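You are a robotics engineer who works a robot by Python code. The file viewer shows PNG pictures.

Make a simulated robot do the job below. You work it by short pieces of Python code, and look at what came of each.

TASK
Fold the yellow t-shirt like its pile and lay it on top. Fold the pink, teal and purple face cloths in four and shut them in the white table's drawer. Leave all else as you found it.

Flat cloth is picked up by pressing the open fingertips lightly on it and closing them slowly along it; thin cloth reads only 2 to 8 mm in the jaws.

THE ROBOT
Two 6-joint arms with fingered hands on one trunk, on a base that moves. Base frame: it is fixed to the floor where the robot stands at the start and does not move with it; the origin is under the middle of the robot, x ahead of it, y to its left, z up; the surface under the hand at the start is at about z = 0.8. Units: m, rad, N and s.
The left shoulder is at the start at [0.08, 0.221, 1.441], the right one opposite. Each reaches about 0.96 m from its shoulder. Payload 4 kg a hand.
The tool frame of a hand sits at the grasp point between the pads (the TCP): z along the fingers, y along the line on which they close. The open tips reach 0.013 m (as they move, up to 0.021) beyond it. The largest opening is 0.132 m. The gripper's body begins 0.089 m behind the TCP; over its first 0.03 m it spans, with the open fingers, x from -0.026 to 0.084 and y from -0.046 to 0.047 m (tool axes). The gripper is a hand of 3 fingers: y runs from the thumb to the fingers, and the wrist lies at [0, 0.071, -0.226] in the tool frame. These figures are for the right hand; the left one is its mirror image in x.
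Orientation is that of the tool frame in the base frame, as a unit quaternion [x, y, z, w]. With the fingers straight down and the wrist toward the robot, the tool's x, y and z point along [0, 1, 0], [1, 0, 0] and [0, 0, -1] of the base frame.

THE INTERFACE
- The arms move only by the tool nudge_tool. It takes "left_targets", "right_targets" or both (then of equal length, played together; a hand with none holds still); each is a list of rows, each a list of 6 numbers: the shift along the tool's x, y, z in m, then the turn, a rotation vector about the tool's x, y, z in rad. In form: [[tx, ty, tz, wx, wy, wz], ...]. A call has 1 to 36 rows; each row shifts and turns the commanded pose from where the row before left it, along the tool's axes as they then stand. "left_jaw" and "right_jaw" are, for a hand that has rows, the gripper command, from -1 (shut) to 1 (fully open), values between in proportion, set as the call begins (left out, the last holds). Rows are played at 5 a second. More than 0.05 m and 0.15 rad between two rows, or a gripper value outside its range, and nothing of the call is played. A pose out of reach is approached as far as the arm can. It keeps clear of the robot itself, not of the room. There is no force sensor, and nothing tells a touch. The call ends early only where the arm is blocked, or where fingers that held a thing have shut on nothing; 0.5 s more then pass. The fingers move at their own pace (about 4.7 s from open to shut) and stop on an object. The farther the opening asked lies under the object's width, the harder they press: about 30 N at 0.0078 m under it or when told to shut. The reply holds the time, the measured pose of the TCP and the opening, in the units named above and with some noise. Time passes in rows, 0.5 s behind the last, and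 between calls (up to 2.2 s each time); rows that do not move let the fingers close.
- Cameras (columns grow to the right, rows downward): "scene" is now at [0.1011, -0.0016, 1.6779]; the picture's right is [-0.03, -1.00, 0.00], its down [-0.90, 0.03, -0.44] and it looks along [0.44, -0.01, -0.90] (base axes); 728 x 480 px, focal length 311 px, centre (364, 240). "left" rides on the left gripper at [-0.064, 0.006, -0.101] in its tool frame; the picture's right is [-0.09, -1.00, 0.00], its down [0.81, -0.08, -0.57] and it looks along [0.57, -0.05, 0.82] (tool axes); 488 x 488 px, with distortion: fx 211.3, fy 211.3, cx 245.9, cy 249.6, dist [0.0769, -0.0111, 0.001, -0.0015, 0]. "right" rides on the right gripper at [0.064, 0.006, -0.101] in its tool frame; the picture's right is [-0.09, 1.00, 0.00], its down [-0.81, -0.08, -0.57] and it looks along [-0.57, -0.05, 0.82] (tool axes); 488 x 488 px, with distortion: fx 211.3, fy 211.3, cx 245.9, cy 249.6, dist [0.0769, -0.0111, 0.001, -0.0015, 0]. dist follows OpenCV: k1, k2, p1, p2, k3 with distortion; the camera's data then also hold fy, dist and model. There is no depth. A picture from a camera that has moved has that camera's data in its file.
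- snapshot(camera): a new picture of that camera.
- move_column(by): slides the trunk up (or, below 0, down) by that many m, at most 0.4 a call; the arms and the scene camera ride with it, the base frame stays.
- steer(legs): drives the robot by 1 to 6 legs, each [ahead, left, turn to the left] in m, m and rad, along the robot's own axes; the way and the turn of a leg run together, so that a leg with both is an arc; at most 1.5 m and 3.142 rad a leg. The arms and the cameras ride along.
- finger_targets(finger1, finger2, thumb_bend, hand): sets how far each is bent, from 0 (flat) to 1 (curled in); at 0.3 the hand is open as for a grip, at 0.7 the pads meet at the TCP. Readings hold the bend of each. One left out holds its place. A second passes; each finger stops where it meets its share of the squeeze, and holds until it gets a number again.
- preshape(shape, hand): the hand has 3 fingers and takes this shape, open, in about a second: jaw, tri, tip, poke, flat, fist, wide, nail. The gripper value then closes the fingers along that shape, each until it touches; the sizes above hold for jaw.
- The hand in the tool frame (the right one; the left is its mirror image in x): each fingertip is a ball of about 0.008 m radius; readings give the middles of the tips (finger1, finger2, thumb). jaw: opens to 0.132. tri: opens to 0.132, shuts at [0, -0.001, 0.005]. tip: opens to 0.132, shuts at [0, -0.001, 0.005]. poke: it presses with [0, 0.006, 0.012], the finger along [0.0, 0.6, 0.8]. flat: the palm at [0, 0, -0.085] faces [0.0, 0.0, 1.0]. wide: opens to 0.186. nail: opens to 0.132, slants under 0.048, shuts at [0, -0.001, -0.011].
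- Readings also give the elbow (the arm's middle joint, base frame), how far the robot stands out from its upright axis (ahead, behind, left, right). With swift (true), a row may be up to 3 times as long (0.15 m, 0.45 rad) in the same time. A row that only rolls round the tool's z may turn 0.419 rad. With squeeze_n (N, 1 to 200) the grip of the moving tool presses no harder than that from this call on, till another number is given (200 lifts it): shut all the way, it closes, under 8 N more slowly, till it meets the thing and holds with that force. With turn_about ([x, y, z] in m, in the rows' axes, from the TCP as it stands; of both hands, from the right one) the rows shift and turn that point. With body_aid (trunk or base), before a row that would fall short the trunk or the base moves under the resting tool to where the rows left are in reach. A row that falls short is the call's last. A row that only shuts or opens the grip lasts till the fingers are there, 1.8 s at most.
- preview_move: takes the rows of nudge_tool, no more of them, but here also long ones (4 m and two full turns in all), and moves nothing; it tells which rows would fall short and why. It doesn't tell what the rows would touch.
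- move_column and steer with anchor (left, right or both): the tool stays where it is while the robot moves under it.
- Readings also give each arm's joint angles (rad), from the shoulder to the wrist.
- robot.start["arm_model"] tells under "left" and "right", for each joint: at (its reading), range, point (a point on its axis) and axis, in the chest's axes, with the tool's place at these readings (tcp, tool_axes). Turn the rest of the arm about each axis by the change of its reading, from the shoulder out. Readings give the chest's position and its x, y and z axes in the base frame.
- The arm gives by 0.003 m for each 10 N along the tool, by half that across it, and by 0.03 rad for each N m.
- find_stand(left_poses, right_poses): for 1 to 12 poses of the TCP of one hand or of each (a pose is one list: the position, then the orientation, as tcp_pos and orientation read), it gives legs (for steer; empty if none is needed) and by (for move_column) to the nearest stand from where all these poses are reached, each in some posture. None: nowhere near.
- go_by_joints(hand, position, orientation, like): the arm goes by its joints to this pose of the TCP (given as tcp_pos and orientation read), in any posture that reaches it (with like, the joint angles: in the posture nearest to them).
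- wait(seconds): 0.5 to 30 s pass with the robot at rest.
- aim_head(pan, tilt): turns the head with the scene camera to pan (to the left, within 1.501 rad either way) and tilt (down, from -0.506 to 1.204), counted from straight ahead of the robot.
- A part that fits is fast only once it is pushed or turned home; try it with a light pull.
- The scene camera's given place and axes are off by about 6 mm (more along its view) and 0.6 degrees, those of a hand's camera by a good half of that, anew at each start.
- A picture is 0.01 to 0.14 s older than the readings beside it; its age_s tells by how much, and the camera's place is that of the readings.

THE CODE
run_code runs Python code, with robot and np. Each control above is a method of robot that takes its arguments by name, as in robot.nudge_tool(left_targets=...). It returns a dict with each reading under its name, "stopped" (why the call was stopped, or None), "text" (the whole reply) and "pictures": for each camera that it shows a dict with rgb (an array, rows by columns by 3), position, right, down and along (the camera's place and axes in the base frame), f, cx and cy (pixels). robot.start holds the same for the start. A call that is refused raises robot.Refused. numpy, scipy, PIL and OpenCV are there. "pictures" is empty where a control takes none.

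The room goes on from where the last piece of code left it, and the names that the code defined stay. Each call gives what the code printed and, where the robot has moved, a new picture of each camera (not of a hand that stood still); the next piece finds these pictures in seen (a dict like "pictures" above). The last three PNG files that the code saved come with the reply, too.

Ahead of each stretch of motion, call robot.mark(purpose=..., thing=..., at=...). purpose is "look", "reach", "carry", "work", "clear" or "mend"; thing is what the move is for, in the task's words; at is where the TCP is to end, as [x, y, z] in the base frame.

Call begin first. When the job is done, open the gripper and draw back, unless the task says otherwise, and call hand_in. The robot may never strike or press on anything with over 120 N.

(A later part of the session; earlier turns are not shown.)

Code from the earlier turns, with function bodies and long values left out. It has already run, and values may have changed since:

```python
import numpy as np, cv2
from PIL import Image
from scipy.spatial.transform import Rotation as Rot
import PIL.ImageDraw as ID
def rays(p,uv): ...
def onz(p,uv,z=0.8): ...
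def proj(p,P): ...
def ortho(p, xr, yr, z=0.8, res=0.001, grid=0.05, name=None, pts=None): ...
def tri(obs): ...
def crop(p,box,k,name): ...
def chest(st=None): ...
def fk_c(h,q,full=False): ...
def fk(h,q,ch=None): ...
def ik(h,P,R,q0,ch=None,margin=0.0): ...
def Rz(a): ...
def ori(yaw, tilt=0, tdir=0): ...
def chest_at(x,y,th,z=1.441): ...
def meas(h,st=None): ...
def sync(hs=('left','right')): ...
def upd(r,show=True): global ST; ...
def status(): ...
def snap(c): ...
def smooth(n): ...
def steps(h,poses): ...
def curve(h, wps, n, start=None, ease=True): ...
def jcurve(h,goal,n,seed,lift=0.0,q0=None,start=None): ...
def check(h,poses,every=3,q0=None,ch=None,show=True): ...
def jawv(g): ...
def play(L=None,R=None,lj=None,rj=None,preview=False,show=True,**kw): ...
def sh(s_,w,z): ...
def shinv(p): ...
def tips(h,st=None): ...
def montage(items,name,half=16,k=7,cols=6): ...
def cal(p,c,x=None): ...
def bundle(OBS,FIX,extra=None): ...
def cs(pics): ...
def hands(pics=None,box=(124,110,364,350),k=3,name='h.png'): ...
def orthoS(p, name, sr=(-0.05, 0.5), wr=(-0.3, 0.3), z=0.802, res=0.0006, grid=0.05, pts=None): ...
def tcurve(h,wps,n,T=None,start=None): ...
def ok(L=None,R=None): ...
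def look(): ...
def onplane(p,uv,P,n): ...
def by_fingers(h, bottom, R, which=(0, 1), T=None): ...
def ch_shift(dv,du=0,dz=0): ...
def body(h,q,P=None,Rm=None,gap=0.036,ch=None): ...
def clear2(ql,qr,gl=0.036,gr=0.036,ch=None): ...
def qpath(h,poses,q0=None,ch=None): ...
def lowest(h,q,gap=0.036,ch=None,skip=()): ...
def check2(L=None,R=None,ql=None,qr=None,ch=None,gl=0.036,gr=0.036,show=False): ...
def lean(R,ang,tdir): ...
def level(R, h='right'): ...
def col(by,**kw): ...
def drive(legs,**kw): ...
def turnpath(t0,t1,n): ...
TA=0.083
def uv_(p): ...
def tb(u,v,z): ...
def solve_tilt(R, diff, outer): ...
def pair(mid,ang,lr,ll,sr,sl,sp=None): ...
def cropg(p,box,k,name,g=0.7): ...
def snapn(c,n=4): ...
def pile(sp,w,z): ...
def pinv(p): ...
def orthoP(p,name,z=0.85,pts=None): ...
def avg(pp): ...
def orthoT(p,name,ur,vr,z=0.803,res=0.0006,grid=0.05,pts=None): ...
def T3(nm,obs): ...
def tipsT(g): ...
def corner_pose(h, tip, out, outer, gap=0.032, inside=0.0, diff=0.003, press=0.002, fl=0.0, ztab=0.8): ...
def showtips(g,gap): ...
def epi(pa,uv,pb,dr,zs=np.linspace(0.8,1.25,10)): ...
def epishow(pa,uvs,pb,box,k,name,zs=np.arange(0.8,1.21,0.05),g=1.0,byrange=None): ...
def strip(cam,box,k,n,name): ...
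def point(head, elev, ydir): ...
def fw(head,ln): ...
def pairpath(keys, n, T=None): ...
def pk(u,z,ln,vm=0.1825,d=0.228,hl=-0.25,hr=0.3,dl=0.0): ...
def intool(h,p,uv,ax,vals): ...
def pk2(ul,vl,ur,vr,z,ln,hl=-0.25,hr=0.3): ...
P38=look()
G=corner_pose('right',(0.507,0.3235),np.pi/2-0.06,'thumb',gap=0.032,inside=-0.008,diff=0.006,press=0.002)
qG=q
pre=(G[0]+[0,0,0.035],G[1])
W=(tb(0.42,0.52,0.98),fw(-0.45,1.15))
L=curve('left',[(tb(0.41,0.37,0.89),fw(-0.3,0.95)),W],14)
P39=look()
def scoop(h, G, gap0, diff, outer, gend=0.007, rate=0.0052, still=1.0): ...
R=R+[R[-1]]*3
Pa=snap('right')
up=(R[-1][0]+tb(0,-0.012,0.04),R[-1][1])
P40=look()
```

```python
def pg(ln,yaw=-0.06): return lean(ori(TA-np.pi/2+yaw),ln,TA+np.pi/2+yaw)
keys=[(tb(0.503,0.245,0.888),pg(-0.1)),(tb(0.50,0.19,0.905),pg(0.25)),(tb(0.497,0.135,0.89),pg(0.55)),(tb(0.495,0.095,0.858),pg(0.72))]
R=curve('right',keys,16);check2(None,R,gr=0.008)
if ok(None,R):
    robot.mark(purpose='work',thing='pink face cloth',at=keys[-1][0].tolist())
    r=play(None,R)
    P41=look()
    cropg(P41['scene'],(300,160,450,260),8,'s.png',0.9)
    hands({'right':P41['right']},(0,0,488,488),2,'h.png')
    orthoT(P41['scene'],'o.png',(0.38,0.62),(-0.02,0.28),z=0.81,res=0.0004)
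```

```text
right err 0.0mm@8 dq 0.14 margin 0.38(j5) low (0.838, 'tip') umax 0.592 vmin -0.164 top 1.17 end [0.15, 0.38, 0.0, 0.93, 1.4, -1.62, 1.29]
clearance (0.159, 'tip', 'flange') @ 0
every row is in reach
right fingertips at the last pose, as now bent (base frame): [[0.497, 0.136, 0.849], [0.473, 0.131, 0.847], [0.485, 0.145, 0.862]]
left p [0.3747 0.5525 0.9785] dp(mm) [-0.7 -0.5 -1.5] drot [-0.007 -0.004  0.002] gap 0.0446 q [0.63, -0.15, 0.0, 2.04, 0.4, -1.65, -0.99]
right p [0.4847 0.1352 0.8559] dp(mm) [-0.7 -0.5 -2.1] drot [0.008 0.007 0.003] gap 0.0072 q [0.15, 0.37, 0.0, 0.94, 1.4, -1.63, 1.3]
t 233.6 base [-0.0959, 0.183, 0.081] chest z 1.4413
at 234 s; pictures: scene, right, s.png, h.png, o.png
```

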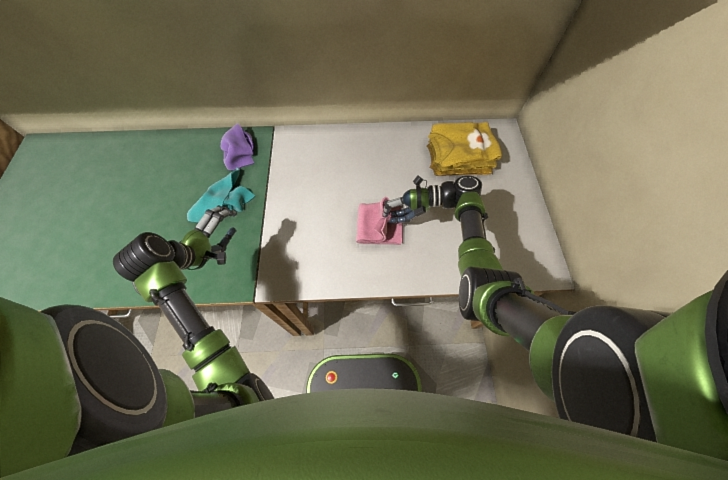

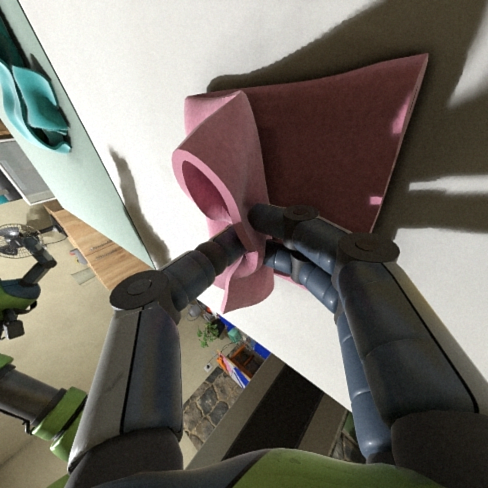

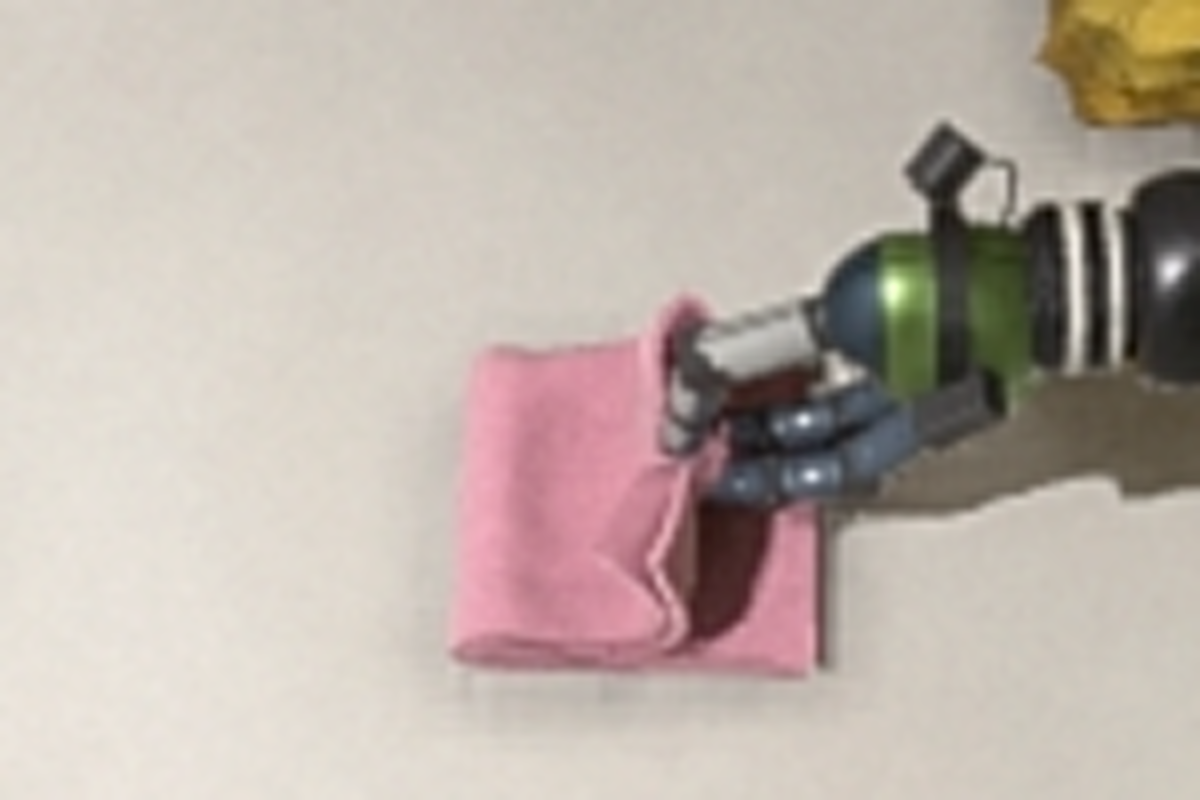

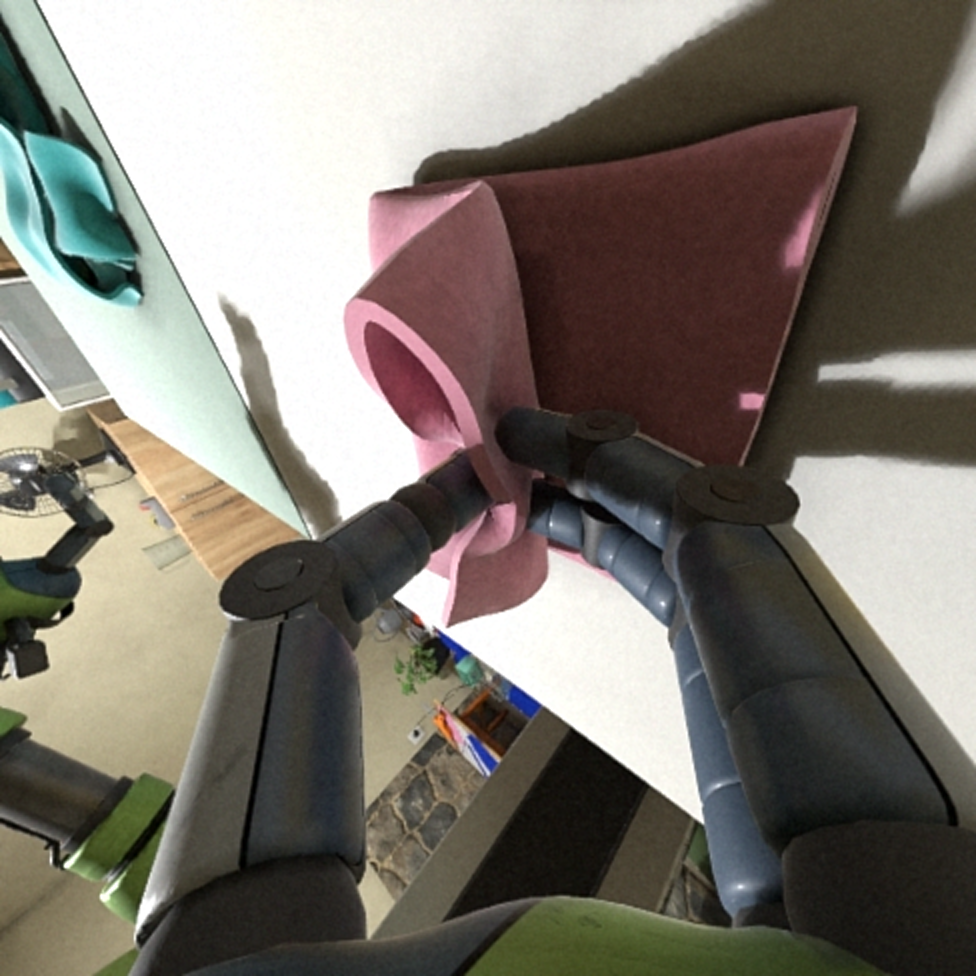

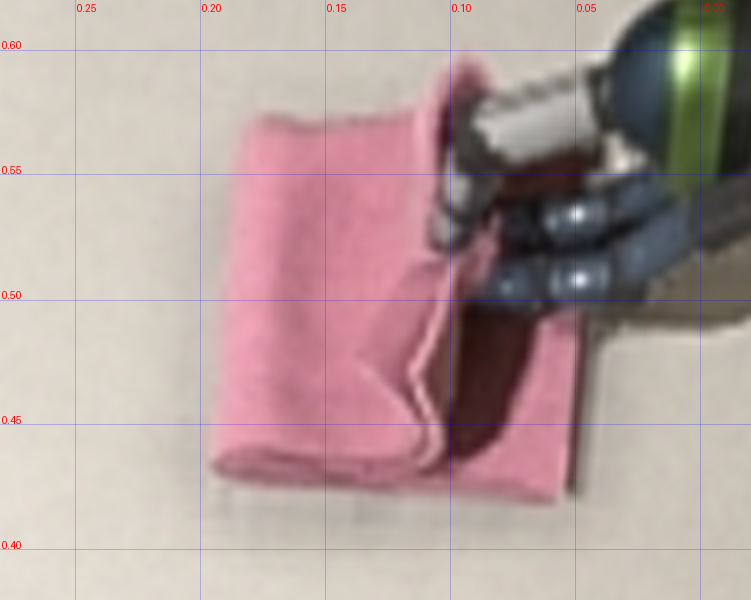

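```python
k1=(tb(0.494,0.07,0.841),pg(0.85))
R=curve('right',[k1],6);check2(None,R,gr=0.008)
R2=tcurve('right',[(tb(0.494,0.064,0.845),pg(0.85)),(tb(0.493,0.045,0.846),pg(0.85)),(tb(0.492,0.02,0.852),pg(0.8))],9,T=[0.3,0.62,1],start=k1)
check2(None,R+R2,gr=0.028)
robot.mark(purpose='work',thing='pink face cloth',at=k1[0].tolist())
r=play(None,R);Pa=snap('right')
robot.mark(purpose='clear',thing='pink face cloth',at=R2[-1][0].tolist())
r=play(None,R2,rj=0.028)
P42=look()
cropg(P42['scene'],(320,170,450,260),9,'s.png',0.9)
Image.fromarray(np.hstack([cv2.resize(p['rgb'],None,fx=2,fy=2,interpolation=cv2.INTER_CUBIC) for p in (Pa,P42['right'])])).save('h.png')
orthoT(P42['scene'],'o.png',(0.38,0.62),(-0.02,0.28),z=0.812,res=0.0004)
```

```text
right err 0.0mm@1 dq 0.10 margin 0.30(j5) low (0.821, 'tip') umax 0.575 vmin -0.204 top 0.95 end [0.23, 0.51, 0.0, 0.55, 1.47, -1.71, 1.06]
clearance (0.302, 'upper', 'upper') @ 0
right err 0.0mm@1 dq 0.10 margin 0.23(j5) low (0.813, 'tip') umax 0.575 vmin -0.249 top 0.95 end [0.31, 0.5, 0.0, 0.66, 1.4, -1.78, 1.13]
clearance (0.302, 'upper', 'upper') @ 0
left p [0.3748 0.5524 0.9786] dp(mm) [-0.6 -0.6 -1.4] drot [-0.007 -0.004  0.002] gap 0.0446 q [0.63, -0.16, 0.0, 2.04, 0.4, -1.65, -0.99]
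right p [0.4866 0.1105 0.838 ] dp(mm) [ 0.1 -0.2 -3. ] drot [0.006 0.008 0.003] gap 0.0072 q [0.23, 0.51, 0.0, 0.56, 1.47, -1.72, 1.06]
t 235.2 base [-0.0959, 0.183, 0.081] chest z 1.4413
left p [0.3747 0.5523 0.9787] dp(mm) [-0.7 -0.7 -1.3] drot [-0.007 -0.004  0.002] gap 0.0446 q [0.63, -0.15, 0.0, 2.04, 0.4, -1.65, -0.99]
right p [0.489  0.0609 0.8489] dp(mm) [ 0.4  0.2 -3.1] drot [0.013 0.004 0.003] gap 0.0284 q [0.32, 0.5, 0.0, 0.65, 1.4, -1.79, 1.12]
t 238.1 base [-0.0959, 0.183, 0.081] chest z 1.4413
at 238 s; pictures: scene, right, s.png, h.png, o.png
```

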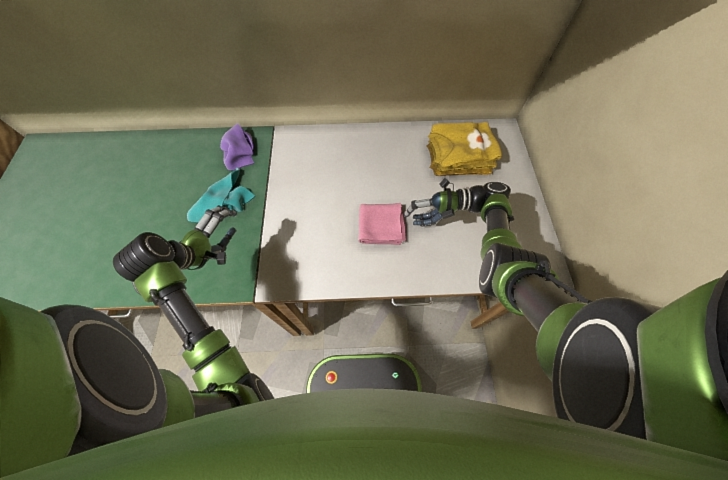

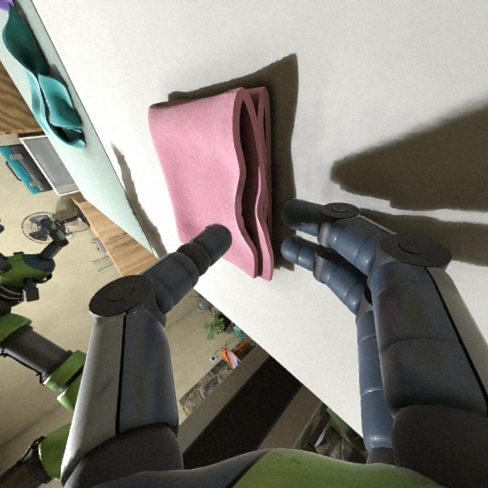

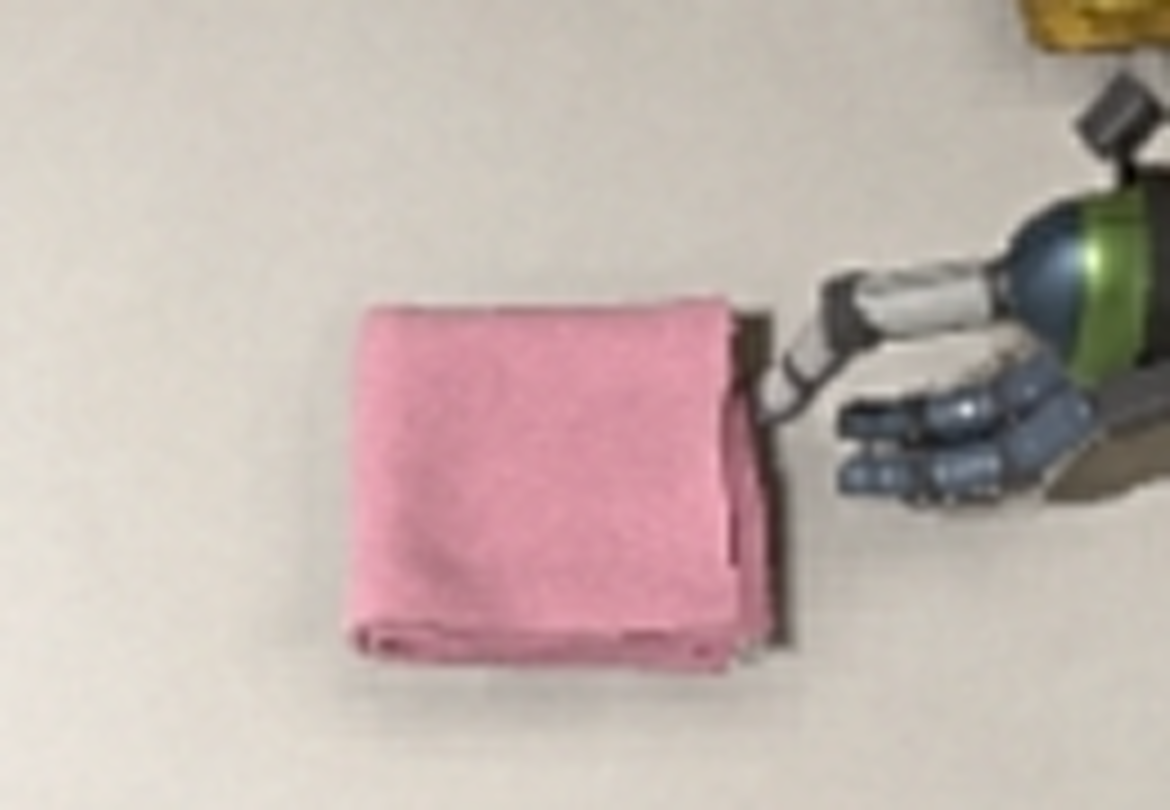

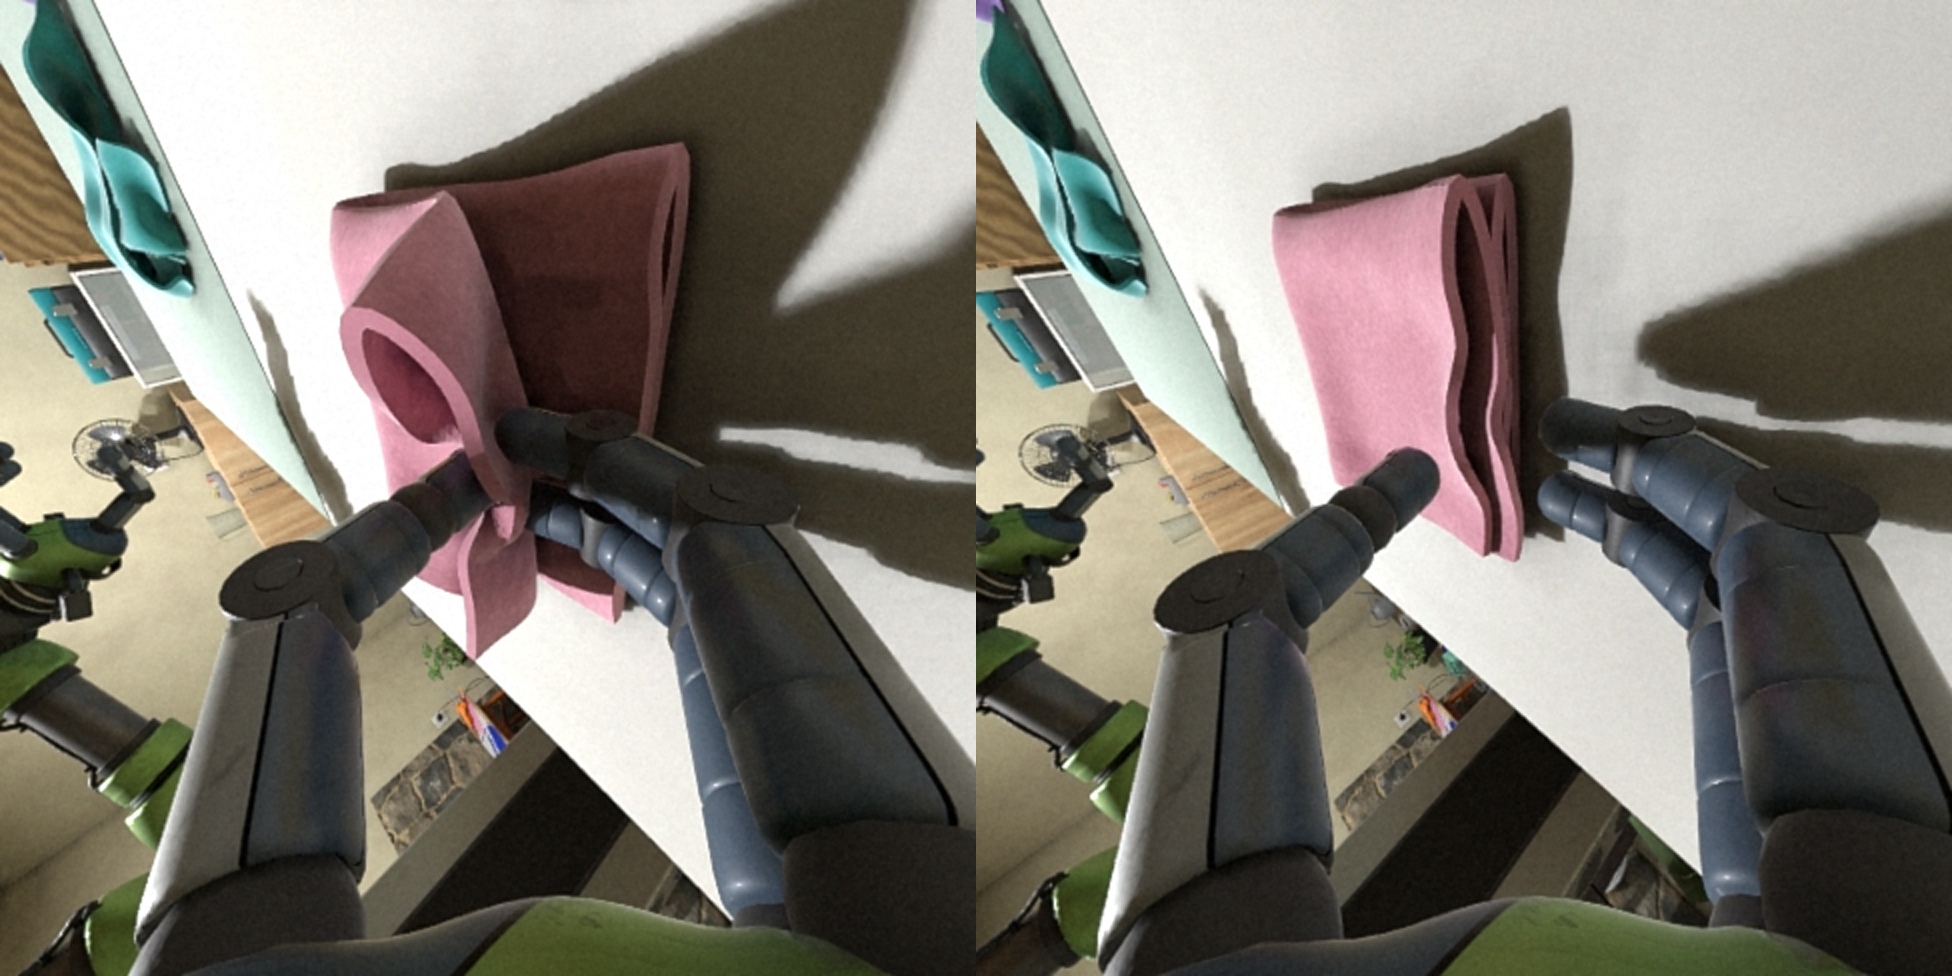

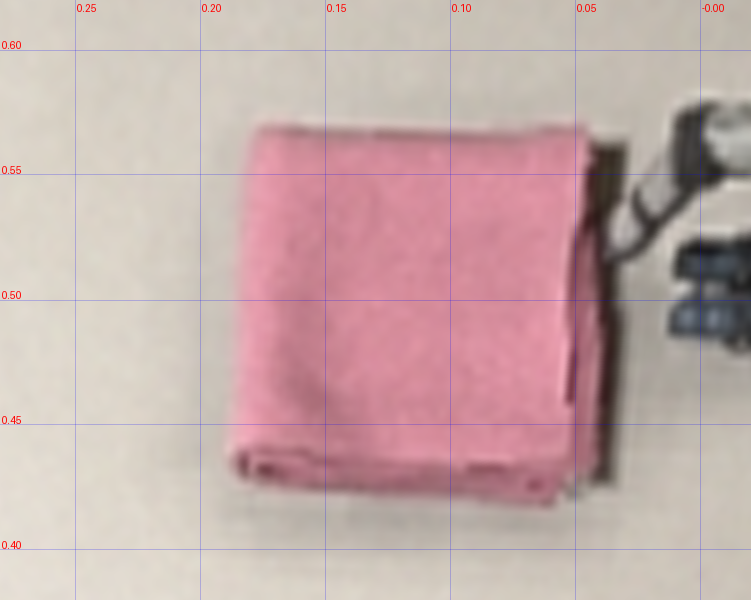

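```python
sync()
for nm,tip,out in (('R',(0.617,0.532),-1.55),('F',(0.524,0.625),-2.35)):
    for du,dv,dz in ((0.05,0.26,0),(0.05,0.20,0),(0.0,0.26,0),(0.05,0.26,-0.06),(0.0,0.2,0)):
        g=corner_pose('right',tip,out,'fingers',gap=0.03,inside=0.0,diff=0.003)
        q,e=ik('right',g[0],g[1],[-0.4,0.6,0,0.7,0.4,-1.1,2.0],ch_shift(dv,du,dz));print(nm,du,dv,dz,np.round(q,2),round(e,4))
Image.fromarray(np.hstack([cv2.resize(np.ascontiguousarray(a),(600,900),interpolation=cv2.INTER_CUBIC) for a in (P38['left']['rgb'][280:460,135:255],P39['left']['rgb'][200:380,220:340],P42['right']['rgb'][0:165,0:110])])).save('h.png')
```

```text
R 0.05 0.26 0 [-0.42  0.88  0.    0.21  0.86 -0.94  1.48] 0.0195
R 0.05 0.2 0 [-0.51  0.9   0.    0.21  0.87 -0.86  1.54] 0.0388
R 0.0 0.26 0 [-0.39  0.91  0.    0.21  0.86 -0.92  1.46] 0.0528
R 0.05 0.26 -0.06 [-0.41  0.81  0.    0.52  0.76 -1.14  1.7 ] 0.0
R 0.0 0.2 0 [-0.47  0.92  0.    0.21  0.87 -0.85  1.51] 0.0713
F 0.05 0.26 0 [-0.69  0.59  0.    0.74  0.13 -0.61  2.96] 0.0
F 0.05 0.2 0 [-0.76  0.89  0.    0.17  0.12 -0.32  3.  ] 0.0077
F 0.0 0.26 0 [-0.64  0.87  0.    0.21  0.31 -0.36  2.73] 0.0064
F 0.05 0.26 -0.06 [-0.69  0.53  0.    1.02  0.1  -0.83  2.99] 0.0
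F 0.0 0.2 0 [-0.71  0.89  0.    0.21  0.17 -0.33  2.91] 0.0348
at 238 s; pictures: h.png
```

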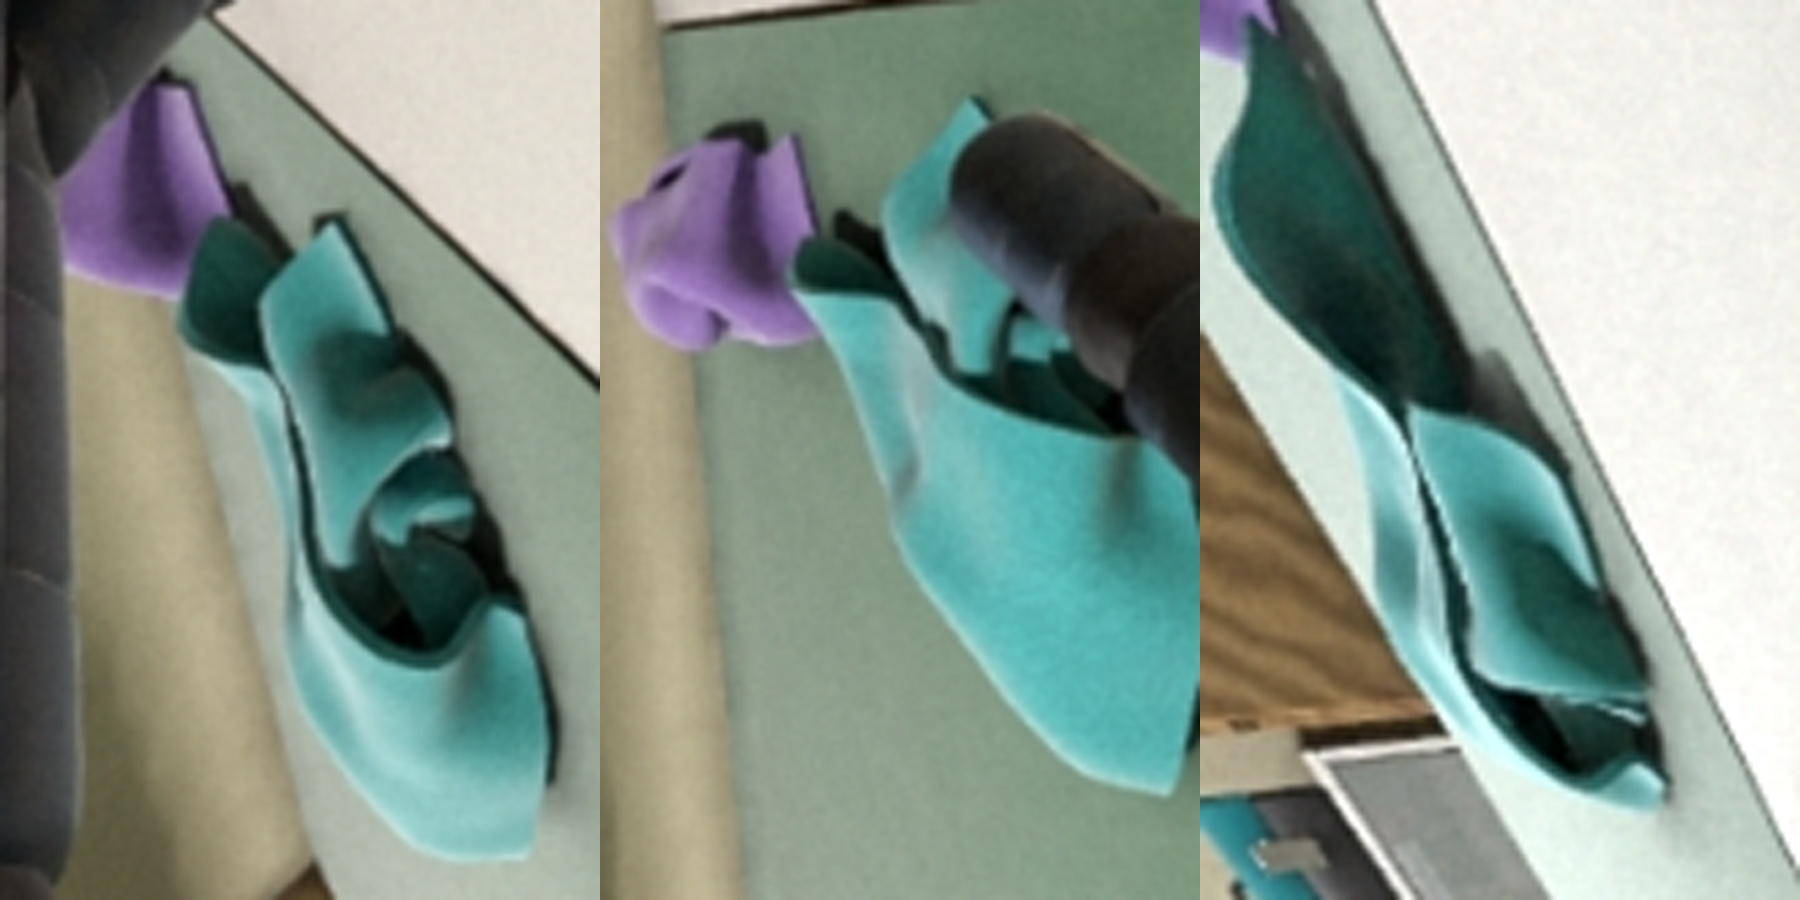

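```python
for diff,fl in ((0.012,0.0),(0.012,0.15),(0.018,0.1)):
    g=corner_pose('right',(0.617,0.532),-1.55,'fingers',gap=0.03,inside=0.0,diff=diff,fl=fl)
    q,e=ik('right',g[0],g[1],[-0.4,0.6,0,0.7,0.4,-1.1,2.0],ch_shift(0.27,0.055,0));print(diff,fl,np.round(q,2),round(e,4))
k=(tb(0.54,0.21,0.925),lean(pg(0.35,0),0.15,TA))
R=curve('right',[(tb(0.497,0.04,0.89),pg(0.7)),k],10);check2(None,R,gr=0.03)
if ok(None,R):
    robot.mark(purpose='reach',thing='teal face cloth',at=tb(0.595,0.48,0.925).tolist())
    r=play(None,R,rj=0.032,show=False)
    drive([[0.055,0.27,0]])
    P43=look()
    orthoT(P43['scene'],'o.png',(0.45,0.95),(0.42,0.82),z=0.81,res=0.0005)
    hands(P43,(0,0,488,488),2,'h.png')
```

```text
0.012 0.0 [-0.35  0.86  0.    0.21  1.06 -1.02  1.31] 0.0104
0.012 0.15 [-0.37  0.66  0.    0.58  0.95 -1.01  1.41] 0.0
0.018 0.1 [-0.32  0.74  0.    0.39  1.15 -1.05  1.23] 0.0
right err 0.0mm@7 dq 0.20 margin 0.23(j5) low (0.827, 'tip') umax 0.609 vmin -0.246 top 1.17 end [-0.19, 0.4, 0.0, 1.28, 1.02, -1.39, 1.63]
clearance (0.265, 'tip', 'finger') @ 9
every row is in reach
right fingertips at the last pose, as now bent (base frame): [[0.535, 0.236, 0.915], [0.511, 0.234, 0.911], [0.517, 0.277, 0.929]]
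left p [0.4095 0.8283 0.9781] dp(mm) [-0.1  0.7 -0.3] drot [-0.001  0.001  0.001] gap 0.0446 q [0.63, -0.15, 0.0, 2.04, 0.4, -1.65, -0.99]
right p [0.5547 0.5293 0.9245] dp(mm) [-1.   0.6 -0.4] drot [-0.003  0.     0.002] gap 0.032 q [-0.19, 0.39, 0.0, 1.3, 1.01, -1.4, 1.64]
t 243.7 base [-0.0674, 0.4606, 0.076] chest z 1.4413
at 244 s; pictures: scene, right, left, o.png, h.png
```

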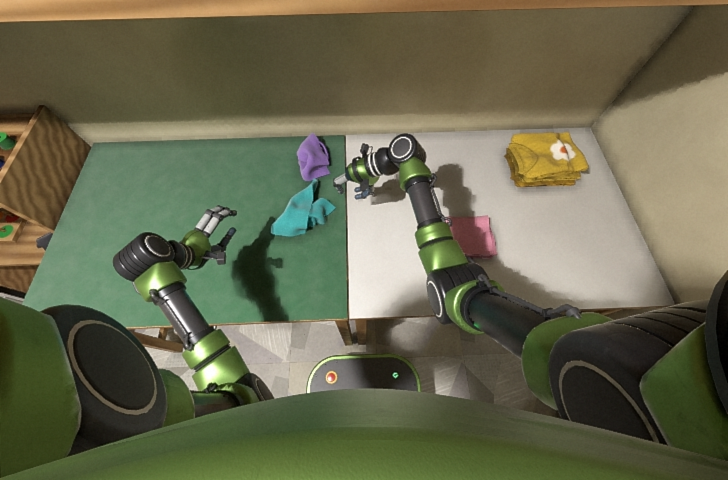

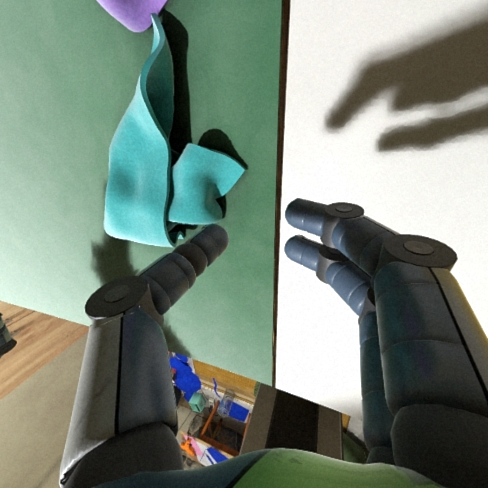

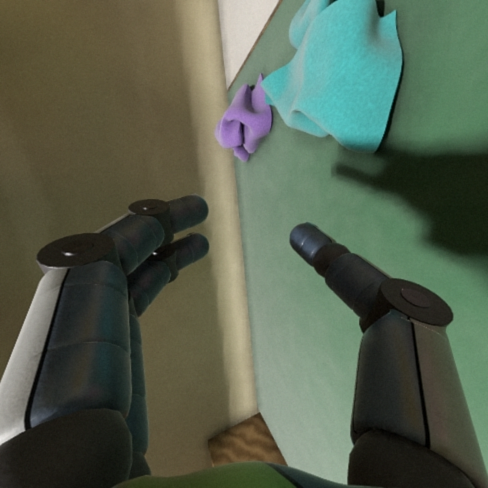

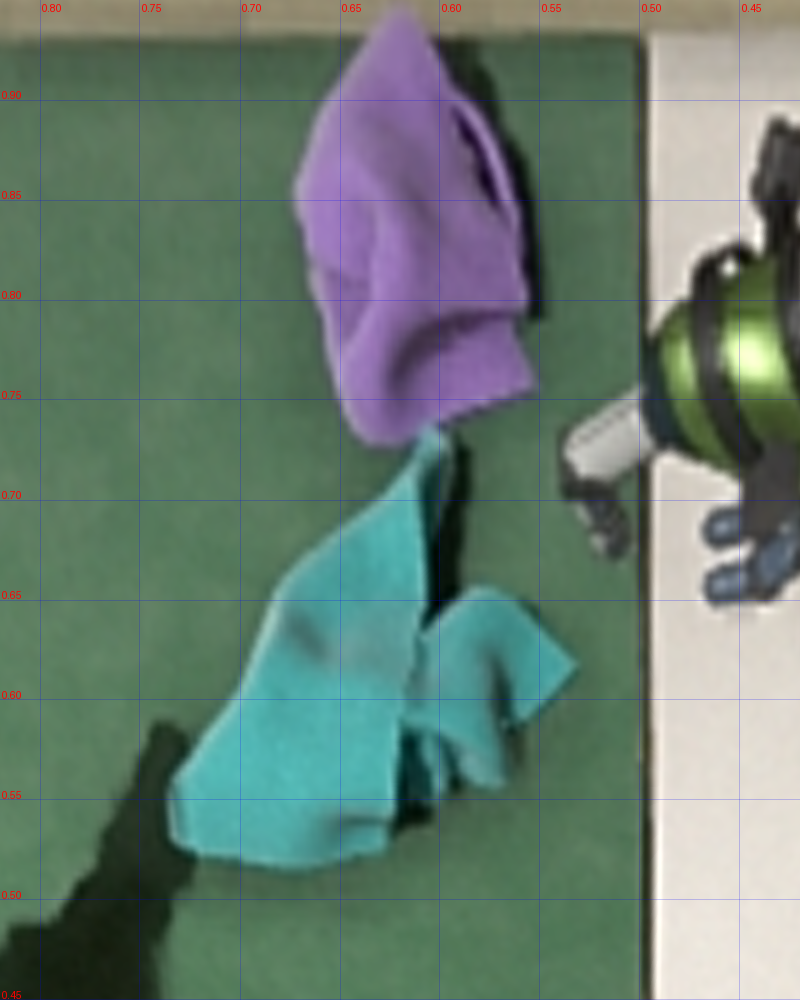

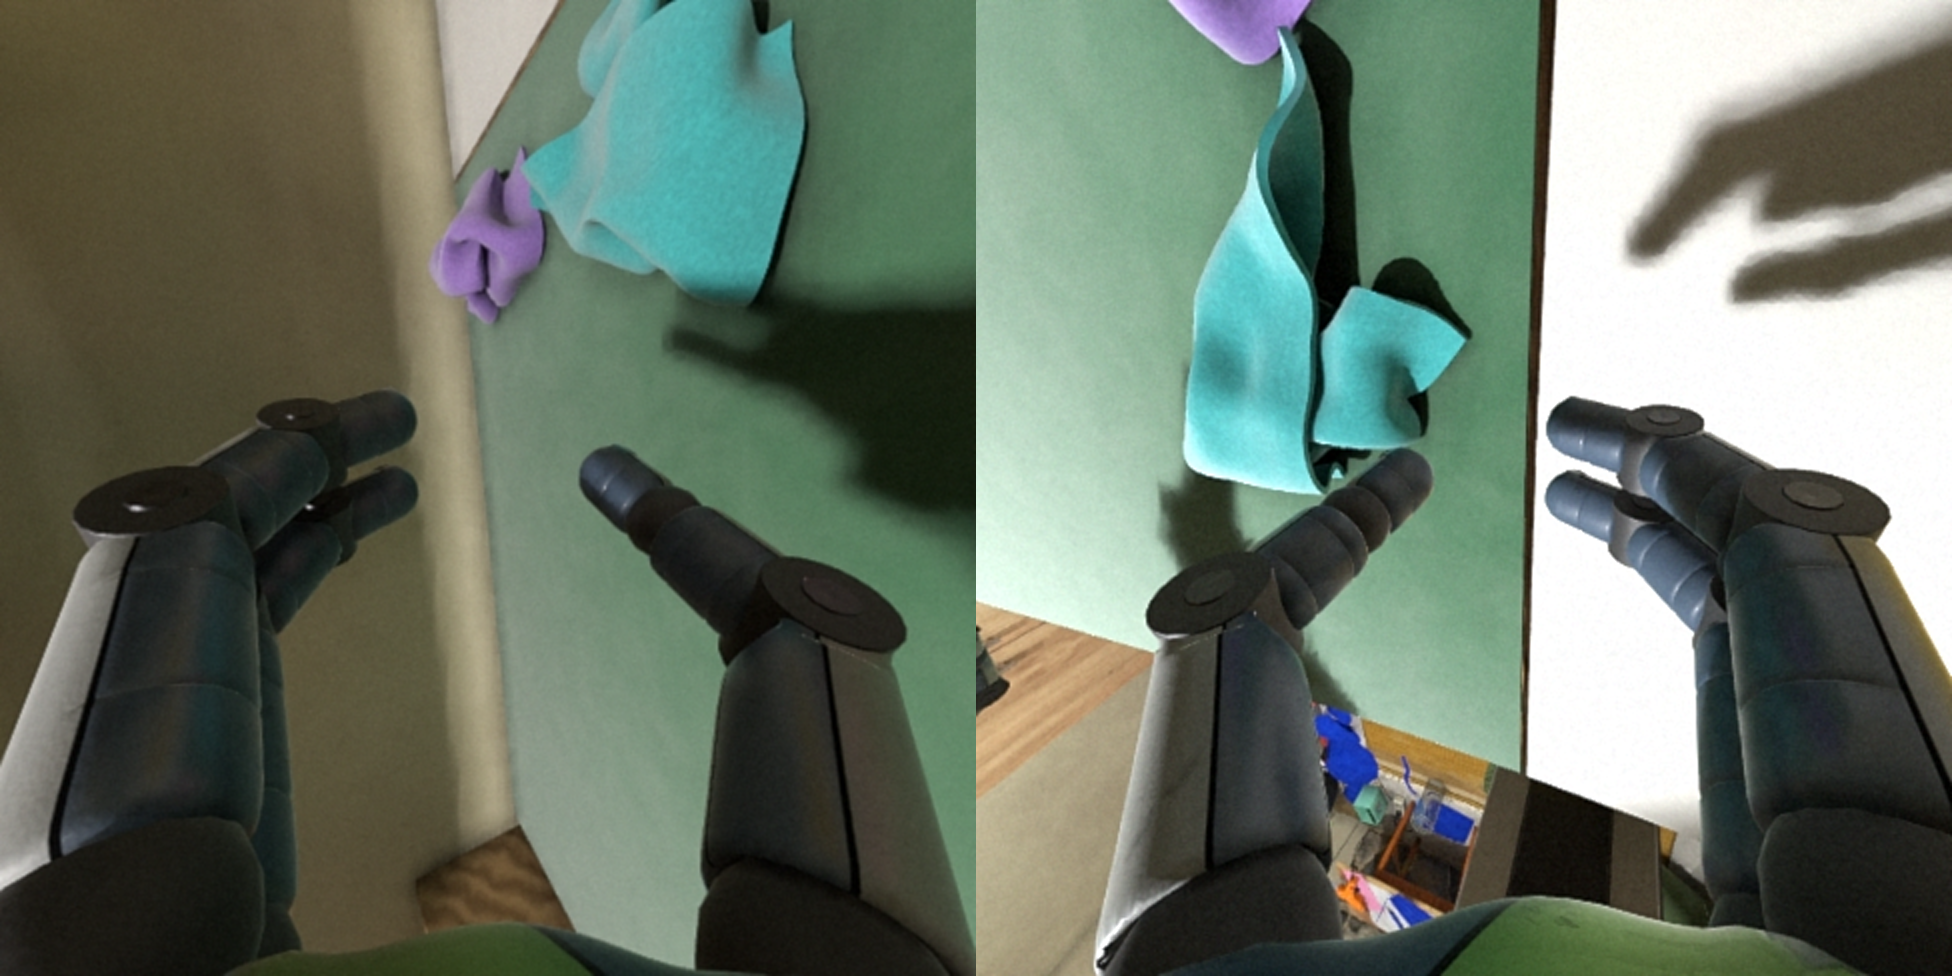

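```python
def zoom(pics,boxes,k,name):
    ims=[]
    for p,(x0,y0,x1,y1),kk in zip(pics,boxes,k):
        a=cv2.resize(np.ascontiguousarray(p['rgb'][y0:y1,x0:x1]),None,fx=kk,fy=kk,interpolation=cv2.INTER_CUBIC);im=Image.fromarray(a);dr=ID.Draw(im)
        st=10 if kk>=6 else 20
        for x in range(-(-x0//st)*st,x1,st): X=(x-x0+.5)*kk;dr.line([X,0,X,6],fill='red');dr.text((X+2,6),str(x),fill='red')
        for y in range(-(-y0//st)*st,y1,st): Y=(y-y0+.5)*kk;dr.line([0,Y,6,Y],fill='red');dr.text((8,Y-5),str(y),fill='red')
        ims.append(np.array(im))
    H=max(a.shape[0] for a in ims)
    Image.fromarray(np.hstack([np.pad(a,((0,H-a.shape[0]),(0,0),(0,0))) for a in ims])).save(name)
    off=np.r_[0,np.cumsum([a.shape[1] for a in ims])]
    def Z(X,Y):
        i=int(np.searchsorted(off,X,side='right')-1);return pics[i],(boxes[i][0]+(X-off[i])/k[i]-.5,boxes[i][1]+Y/k[i]-.5)
    return Z
Z=zoom([P43['scene'],P43['right']],[(290,180,345,235),(155,125,265,245)],[16,8],'h.png')
```

```text
at 244 s; pictures: h.png
```

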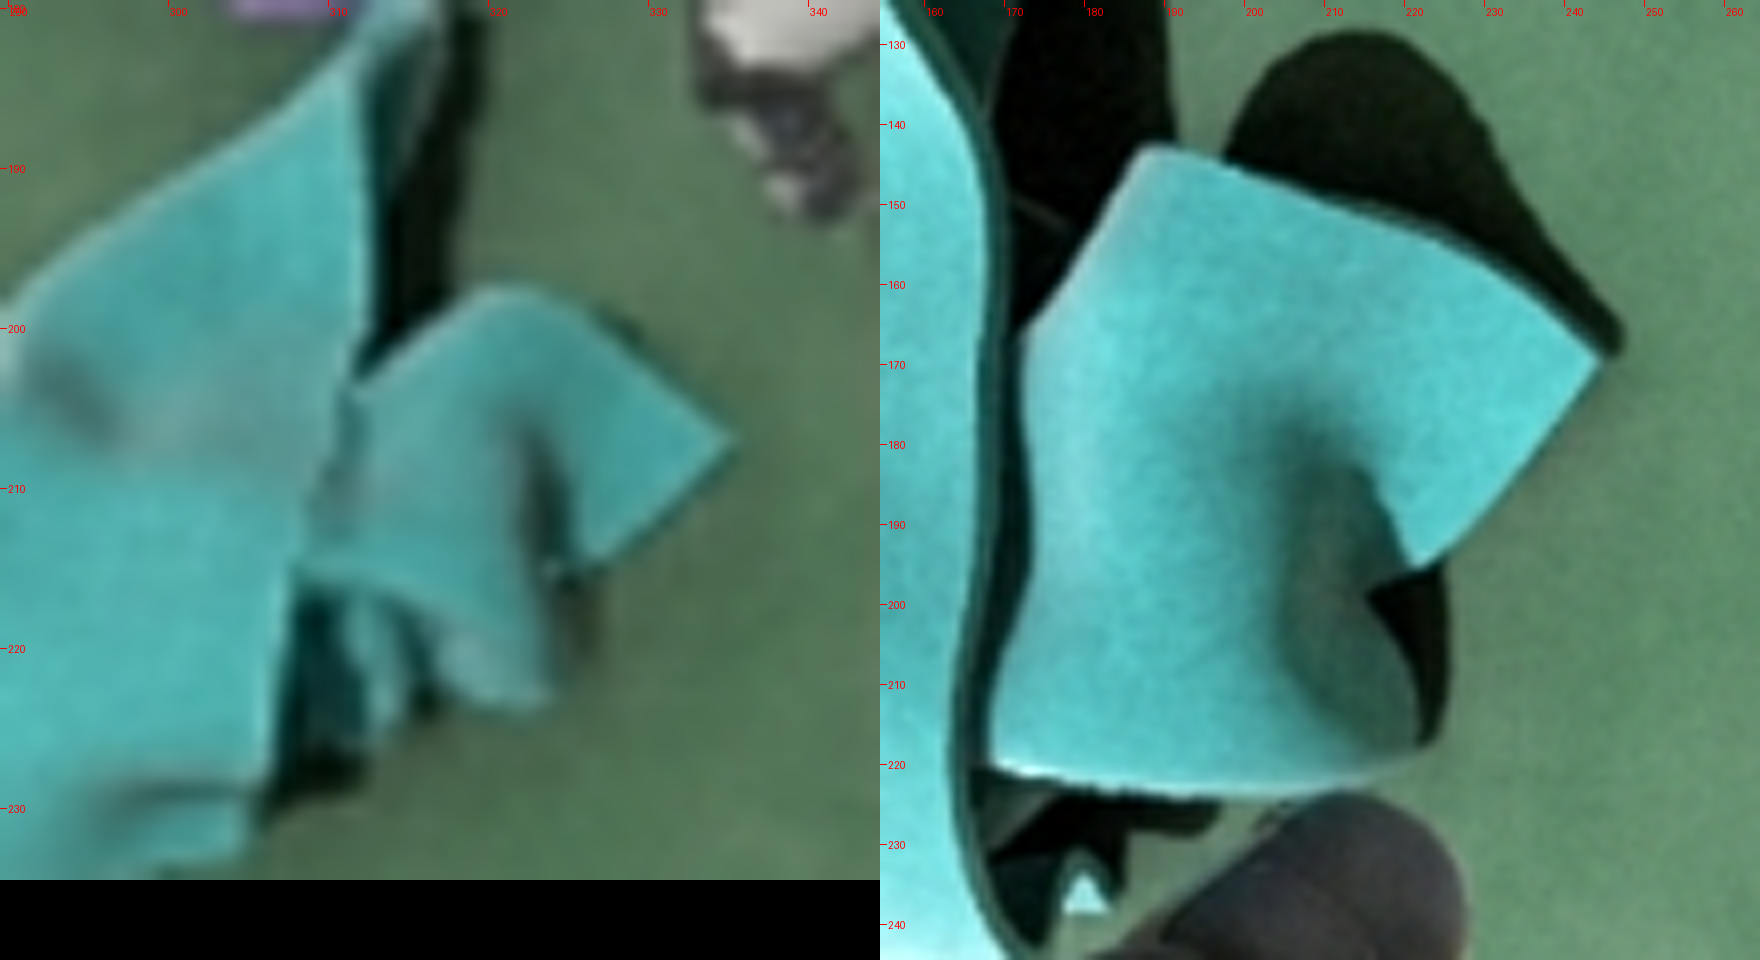

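```python
status()
Xr=T3('tip',[Z(738,438),Z(1604,360)])
Xa=T3('near edge dip',[Z(585,572),Z(1420,570)])
Xb=T3('far ridge',[Z(495,290),Z(1150,146)])
Xc=T3('inner near',[Z(295,570),Z(992,765)])
Xd=T3('dimple',[Z(530,430),Z(1330,455)])
print(uv_(onz(*[(p,[uv]) for p,uv in [Z(1604,360)]][0],0.805)[0]))
```

```text
left p [0.4095 0.8283 0.9781] dp(mm) [-0.1  0.7 -0.3] drot [-0.001  0.001  0.001] gap 0.0446 q [0.63, -0.15, 0.0, 2.04, 0.4, -1.65, -0.99]
right p [0.5547 0.5293 0.9245] dp(mm) [-1.   0.6 -0.4] drot [-0.003  0.     0.002] gap 0.032 q [-0.19, 0.39, 0.0, 1.3, 1.01, -1.4, 1.64]
t 243.7 base [-0.0674, 0.4606, 0.076] chest z 1.4413
tip [0.62  0.531 0.808] [[-0.0, -0.0], [0.1, 0.0]]
near edge dip [0.591 0.562 0.805] [[-0.0, -0.0], [0.0, 0.0]]
far ridge [0.645 0.58  0.828] [[-0.2, -0.2], [1.1, 0.7]]
inner near [0.57  0.613 0.843] [[0.2, 0.2], [-0.7, -0.3]]
dimple [0.611 0.568 0.823] [[1.0, 0.7], [-3.5, -1.6]]
[0.619 0.532 0.805]
at 244 s; pictures: none, as the robot has not moved
```

```python
sd=[-0.4,0.6,0,0.7,0.4,-1.1,2.0]
for dz in (0,-0.04,-0.07):
    c=ch_shift(0,0,dz)
    for diff,fl,out in ((0.004,0.0,-1.5),(0.004,0.1,-1.5),(0.004,0.18,-1.5),(0.004,0.1,-1.7)):
        g=corner_pose('right',(0.62,0.531),out,'fingers',gap=0.028,inside=-0.002,diff=diff,fl=fl)
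        q,e=ik('right',g[0],g[1],sd,c);print(dz,diff,fl,out,np.round(q,2),round(e,4))
    q,e=ik('right',tb(0.58,0.40,1.19),ori(0.25,1.35,0.25),[-0.2,0,0,2,0,-1.6,0],c);print('  hang',np.round(q,2),round(e,4))
    q,e=ik('left',tb(0.56,0.52,0.96),point(-0.95,-0.08,[1,0.5,0]),[0,0,0,1.6,1.2,-1.6,0],c);print('  left',np.round(q,2),round(e,4))
    for u,z,ln in ((0.50,1.115,1.25),(0.46,1.07,1.05),(0.48,1.07,1.15)):
        k=pk(u,z,ln,vm=0.36);print('  spread',u,z,ln,[(np.round(q,2).tolist(),round(float(e),4)) for q,e in (ik(h,*g,[-0.2,0,0,2,0,-1.6,0],c) for h,g in zip(('left','right'),k))])
```

```text
0 0.004 0.0 -1.5 [-0.39  0.88  0.    0.21  0.88 -1.    1.42] 0.0147
0 0.004 0.1 -1.5 [-0.4   0.85  0.    0.26  0.85 -0.95  1.39] 0.0
0 0.004 0.18 -1.5 [-0.42  0.67  0.    0.59  0.76 -0.99  1.5 ] 0.0
0 0.004 0.1 -1.7 [-0.42  0.73  0.    0.5   0.77 -0.88  1.67] 0.0
  hang [-0.37  0.15  0.    2.27 -0.12 -1.78  0.13] 0.0
  left [ 0.15  0.19  0.    1.2   1.46 -1.77 -0.16] 0.0
  spread 0.5 1.115 1.25 [([-0.55, -0.06, 0.0, 2.31, -0.16, -1.73, 0.24], 0.0), ([0.19, -0.15, 0.0, 2.41, 0.26, -1.76, -0.38], 0.0)]
  spread 0.46 1.07 1.05 [([-0.59, -0.08, 0.0, 2.31, -0.12, -1.89, 0.29], 0.0), ([0.16, -0.2, 0.0, 2.42, 0.17, -1.9, -0.39], 0.0)]
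  spread 0.48 1.07 1.15 [([-0.57, -0.1, 0.0, 2.27, -0.14, -1.74, 0.27], 0.0), ([0.18, -0.21, 0.0, 2.37, 0.21, -1.75, -0.4], 0.0)]
-0.04 0.004 0.0 -1.5 [-0.38  0.83  0.    0.43  0.81 -1.13  1.56] 0.0
-0.04 0.004 0.1 -1.5 [-0.4   0.68  0.    0.71  0.74 -1.15  1.63] 0.0
-0.04 0.004 0.18 -1.5 [-0.42  0.6   0.    0.84  0.69 -1.12  1.64] 0.0
-0.04 0.004 0.1 -1.7 [-0.42  0.64  0.    0.79  0.68 -1.03  1.83] 0.0
  hang [-0.37  0.24  0.    2.31 -0.12 -1.9   0.12] 0.0
  left [ 0.15  0.16  0.    1.35  1.49 -1.78 -0.03] 0.0
  spread 0.5 1.115 1.25 [([-0.55, 0.02, 0.0, 2.38, -0.17, -1.86, 0.22], 0.0), ([0.19, -0.07, 0.0, 2.47, 0.27, -1.9, -0.34], 0.0)]
  spread 0.46 1.07 1.05 [([-0.59, -0.02, 0.0, 2.37, -0.13, -2.01, 0.27], 0.0038), ([0.16, -0.14, 0.0, 2.49, 0.18, -2.01, -0.37], 0.006)]
  spread 0.48 1.07 1.15 [([-0.57, -0.04, 0.0, 2.34, -0.15, -1.87, 0.25], 0.0), ([0.18, -0.14, 0.0, 2.45, 0.22, -1.89, -0.37], 0.0)]
-0.07 0.004 0.0 -1.5 [-0.38  0.75  0.    0.67  0.76 -1.25  1.69] 0.0
-0.07 0.004 0.1 -1.5 [-0.4   0.65  0.    0.86  0.71 -1.23  1.71] 0.0
-0.07 0.004 0.18 -1.5 [-0.42  0.58  0.    0.97  0.66 -1.2   1.71] 0.0
-0.07 0.004 0.1 -1.7 [-0.42  0.61  0.    0.92  0.64 -1.12  1.91] 0.0
  hang [-0.37  0.31  0.    2.33 -0.13 -2.    0.1 ] 0.0
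  left [ 0.15  0.15  0.    1.46  1.51 -1.79  0.06] 0.0
  spread 0.5 1.115 1.25 [([-0.55, 0.09, 0.0, 2.41, -0.17, -1.97, 0.2], 0.0), ([0.19, 0.0, 0.0, 2.52, 0.28, -2.01, -0.31], 0.0003)]
  spread 0.46 1.07 1.05 [([-0.59, -0.01, 0.0, 2.41, -0.14, -2.01, 0.26], 0.0208), ([0.16, -0.14, 0.0, 2.53, 0.18, -2.01, -0.35], 0.0232)]
  spread 0.48 1.07 1.15 [([-0.57, 0.02, 0.0, 2.39, -0.15, -1.98, 0.24], 0.0), ([0.18, -0.08, 0.0, 2.5, 0.23, -2.0, -0.35], 0.0)]
at 244 s; pictures: none, as the robot has not moved
```

```python
sync()
G=corner_pose('right',(0.62,0.531),-1.62,'fingers',gap=0.03,inside=-0.001,diff=0.004,fl=0.13,press=0.002);showtips(G,0.03)
R=curve('right',[(G[0]+tb(-0.002,-0.008,0.04),G[1]),G],11);check2(None,R,gr=0.03)
if ok(None,R):
    robot.mark(purpose='reach',thing='teal face cloth',at=G[0].tolist())
    r=play(None,R,rj=0.029)
    P44=look();print([uv_(t) for t in tips('right')])
    Z=zoom([P44['scene'],P44['right']],[(290,170,370,240),(120,110,360,350)],[11,4],'h.png')
```

```text
[[0.632, 0.529, 0.801], [0.608, 0.531, 0.798], [0.622, 0.577, 0.802]]
right err 0.0mm@2 dq 0.11 margin 0.48(j3) low (0.798, 'tip') umax 0.690 vmin 0.172 top 1.17 end [-0.42, 0.71, 0.0, 0.52, 0.77, -0.92, 1.6]
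clearance (0.214, 'tip', 'palm') @ 7
every row is in reach
right fingertips at the last pose, as now bent (base frame): [[0.586, 0.578, 0.81], [0.562, 0.578, 0.807], [0.572, 0.627, 0.811]]
left p [0.4083 0.8269 0.9788] dp(mm) [-1.2 -1.4  0.7] drot [ 0.001  0.001 -0.001] gap 0.0446 q [0.63, -0.16, 0.0, 2.04, 0.4, -1.65, -0.99]
right p [0.5731 0.6018 0.8166] dp(mm) [ 0.7 -0.6  3.4] drot [-0.005  0.001  0.001] gap 0.0274 q [-0.43, 0.69, 0.0, 0.58, 0.74, -0.95, 1.64]
t 246.2 base [-0.0674, 0.4605, 0.075] chest z 1.4414
[array([0.632, 0.53 , 0.812]), array([0.608, 0.53 , 0.81 ]), array([0.623, 0.575, 0.813])]
at 246 s; pictures: scene, right, h.png
```

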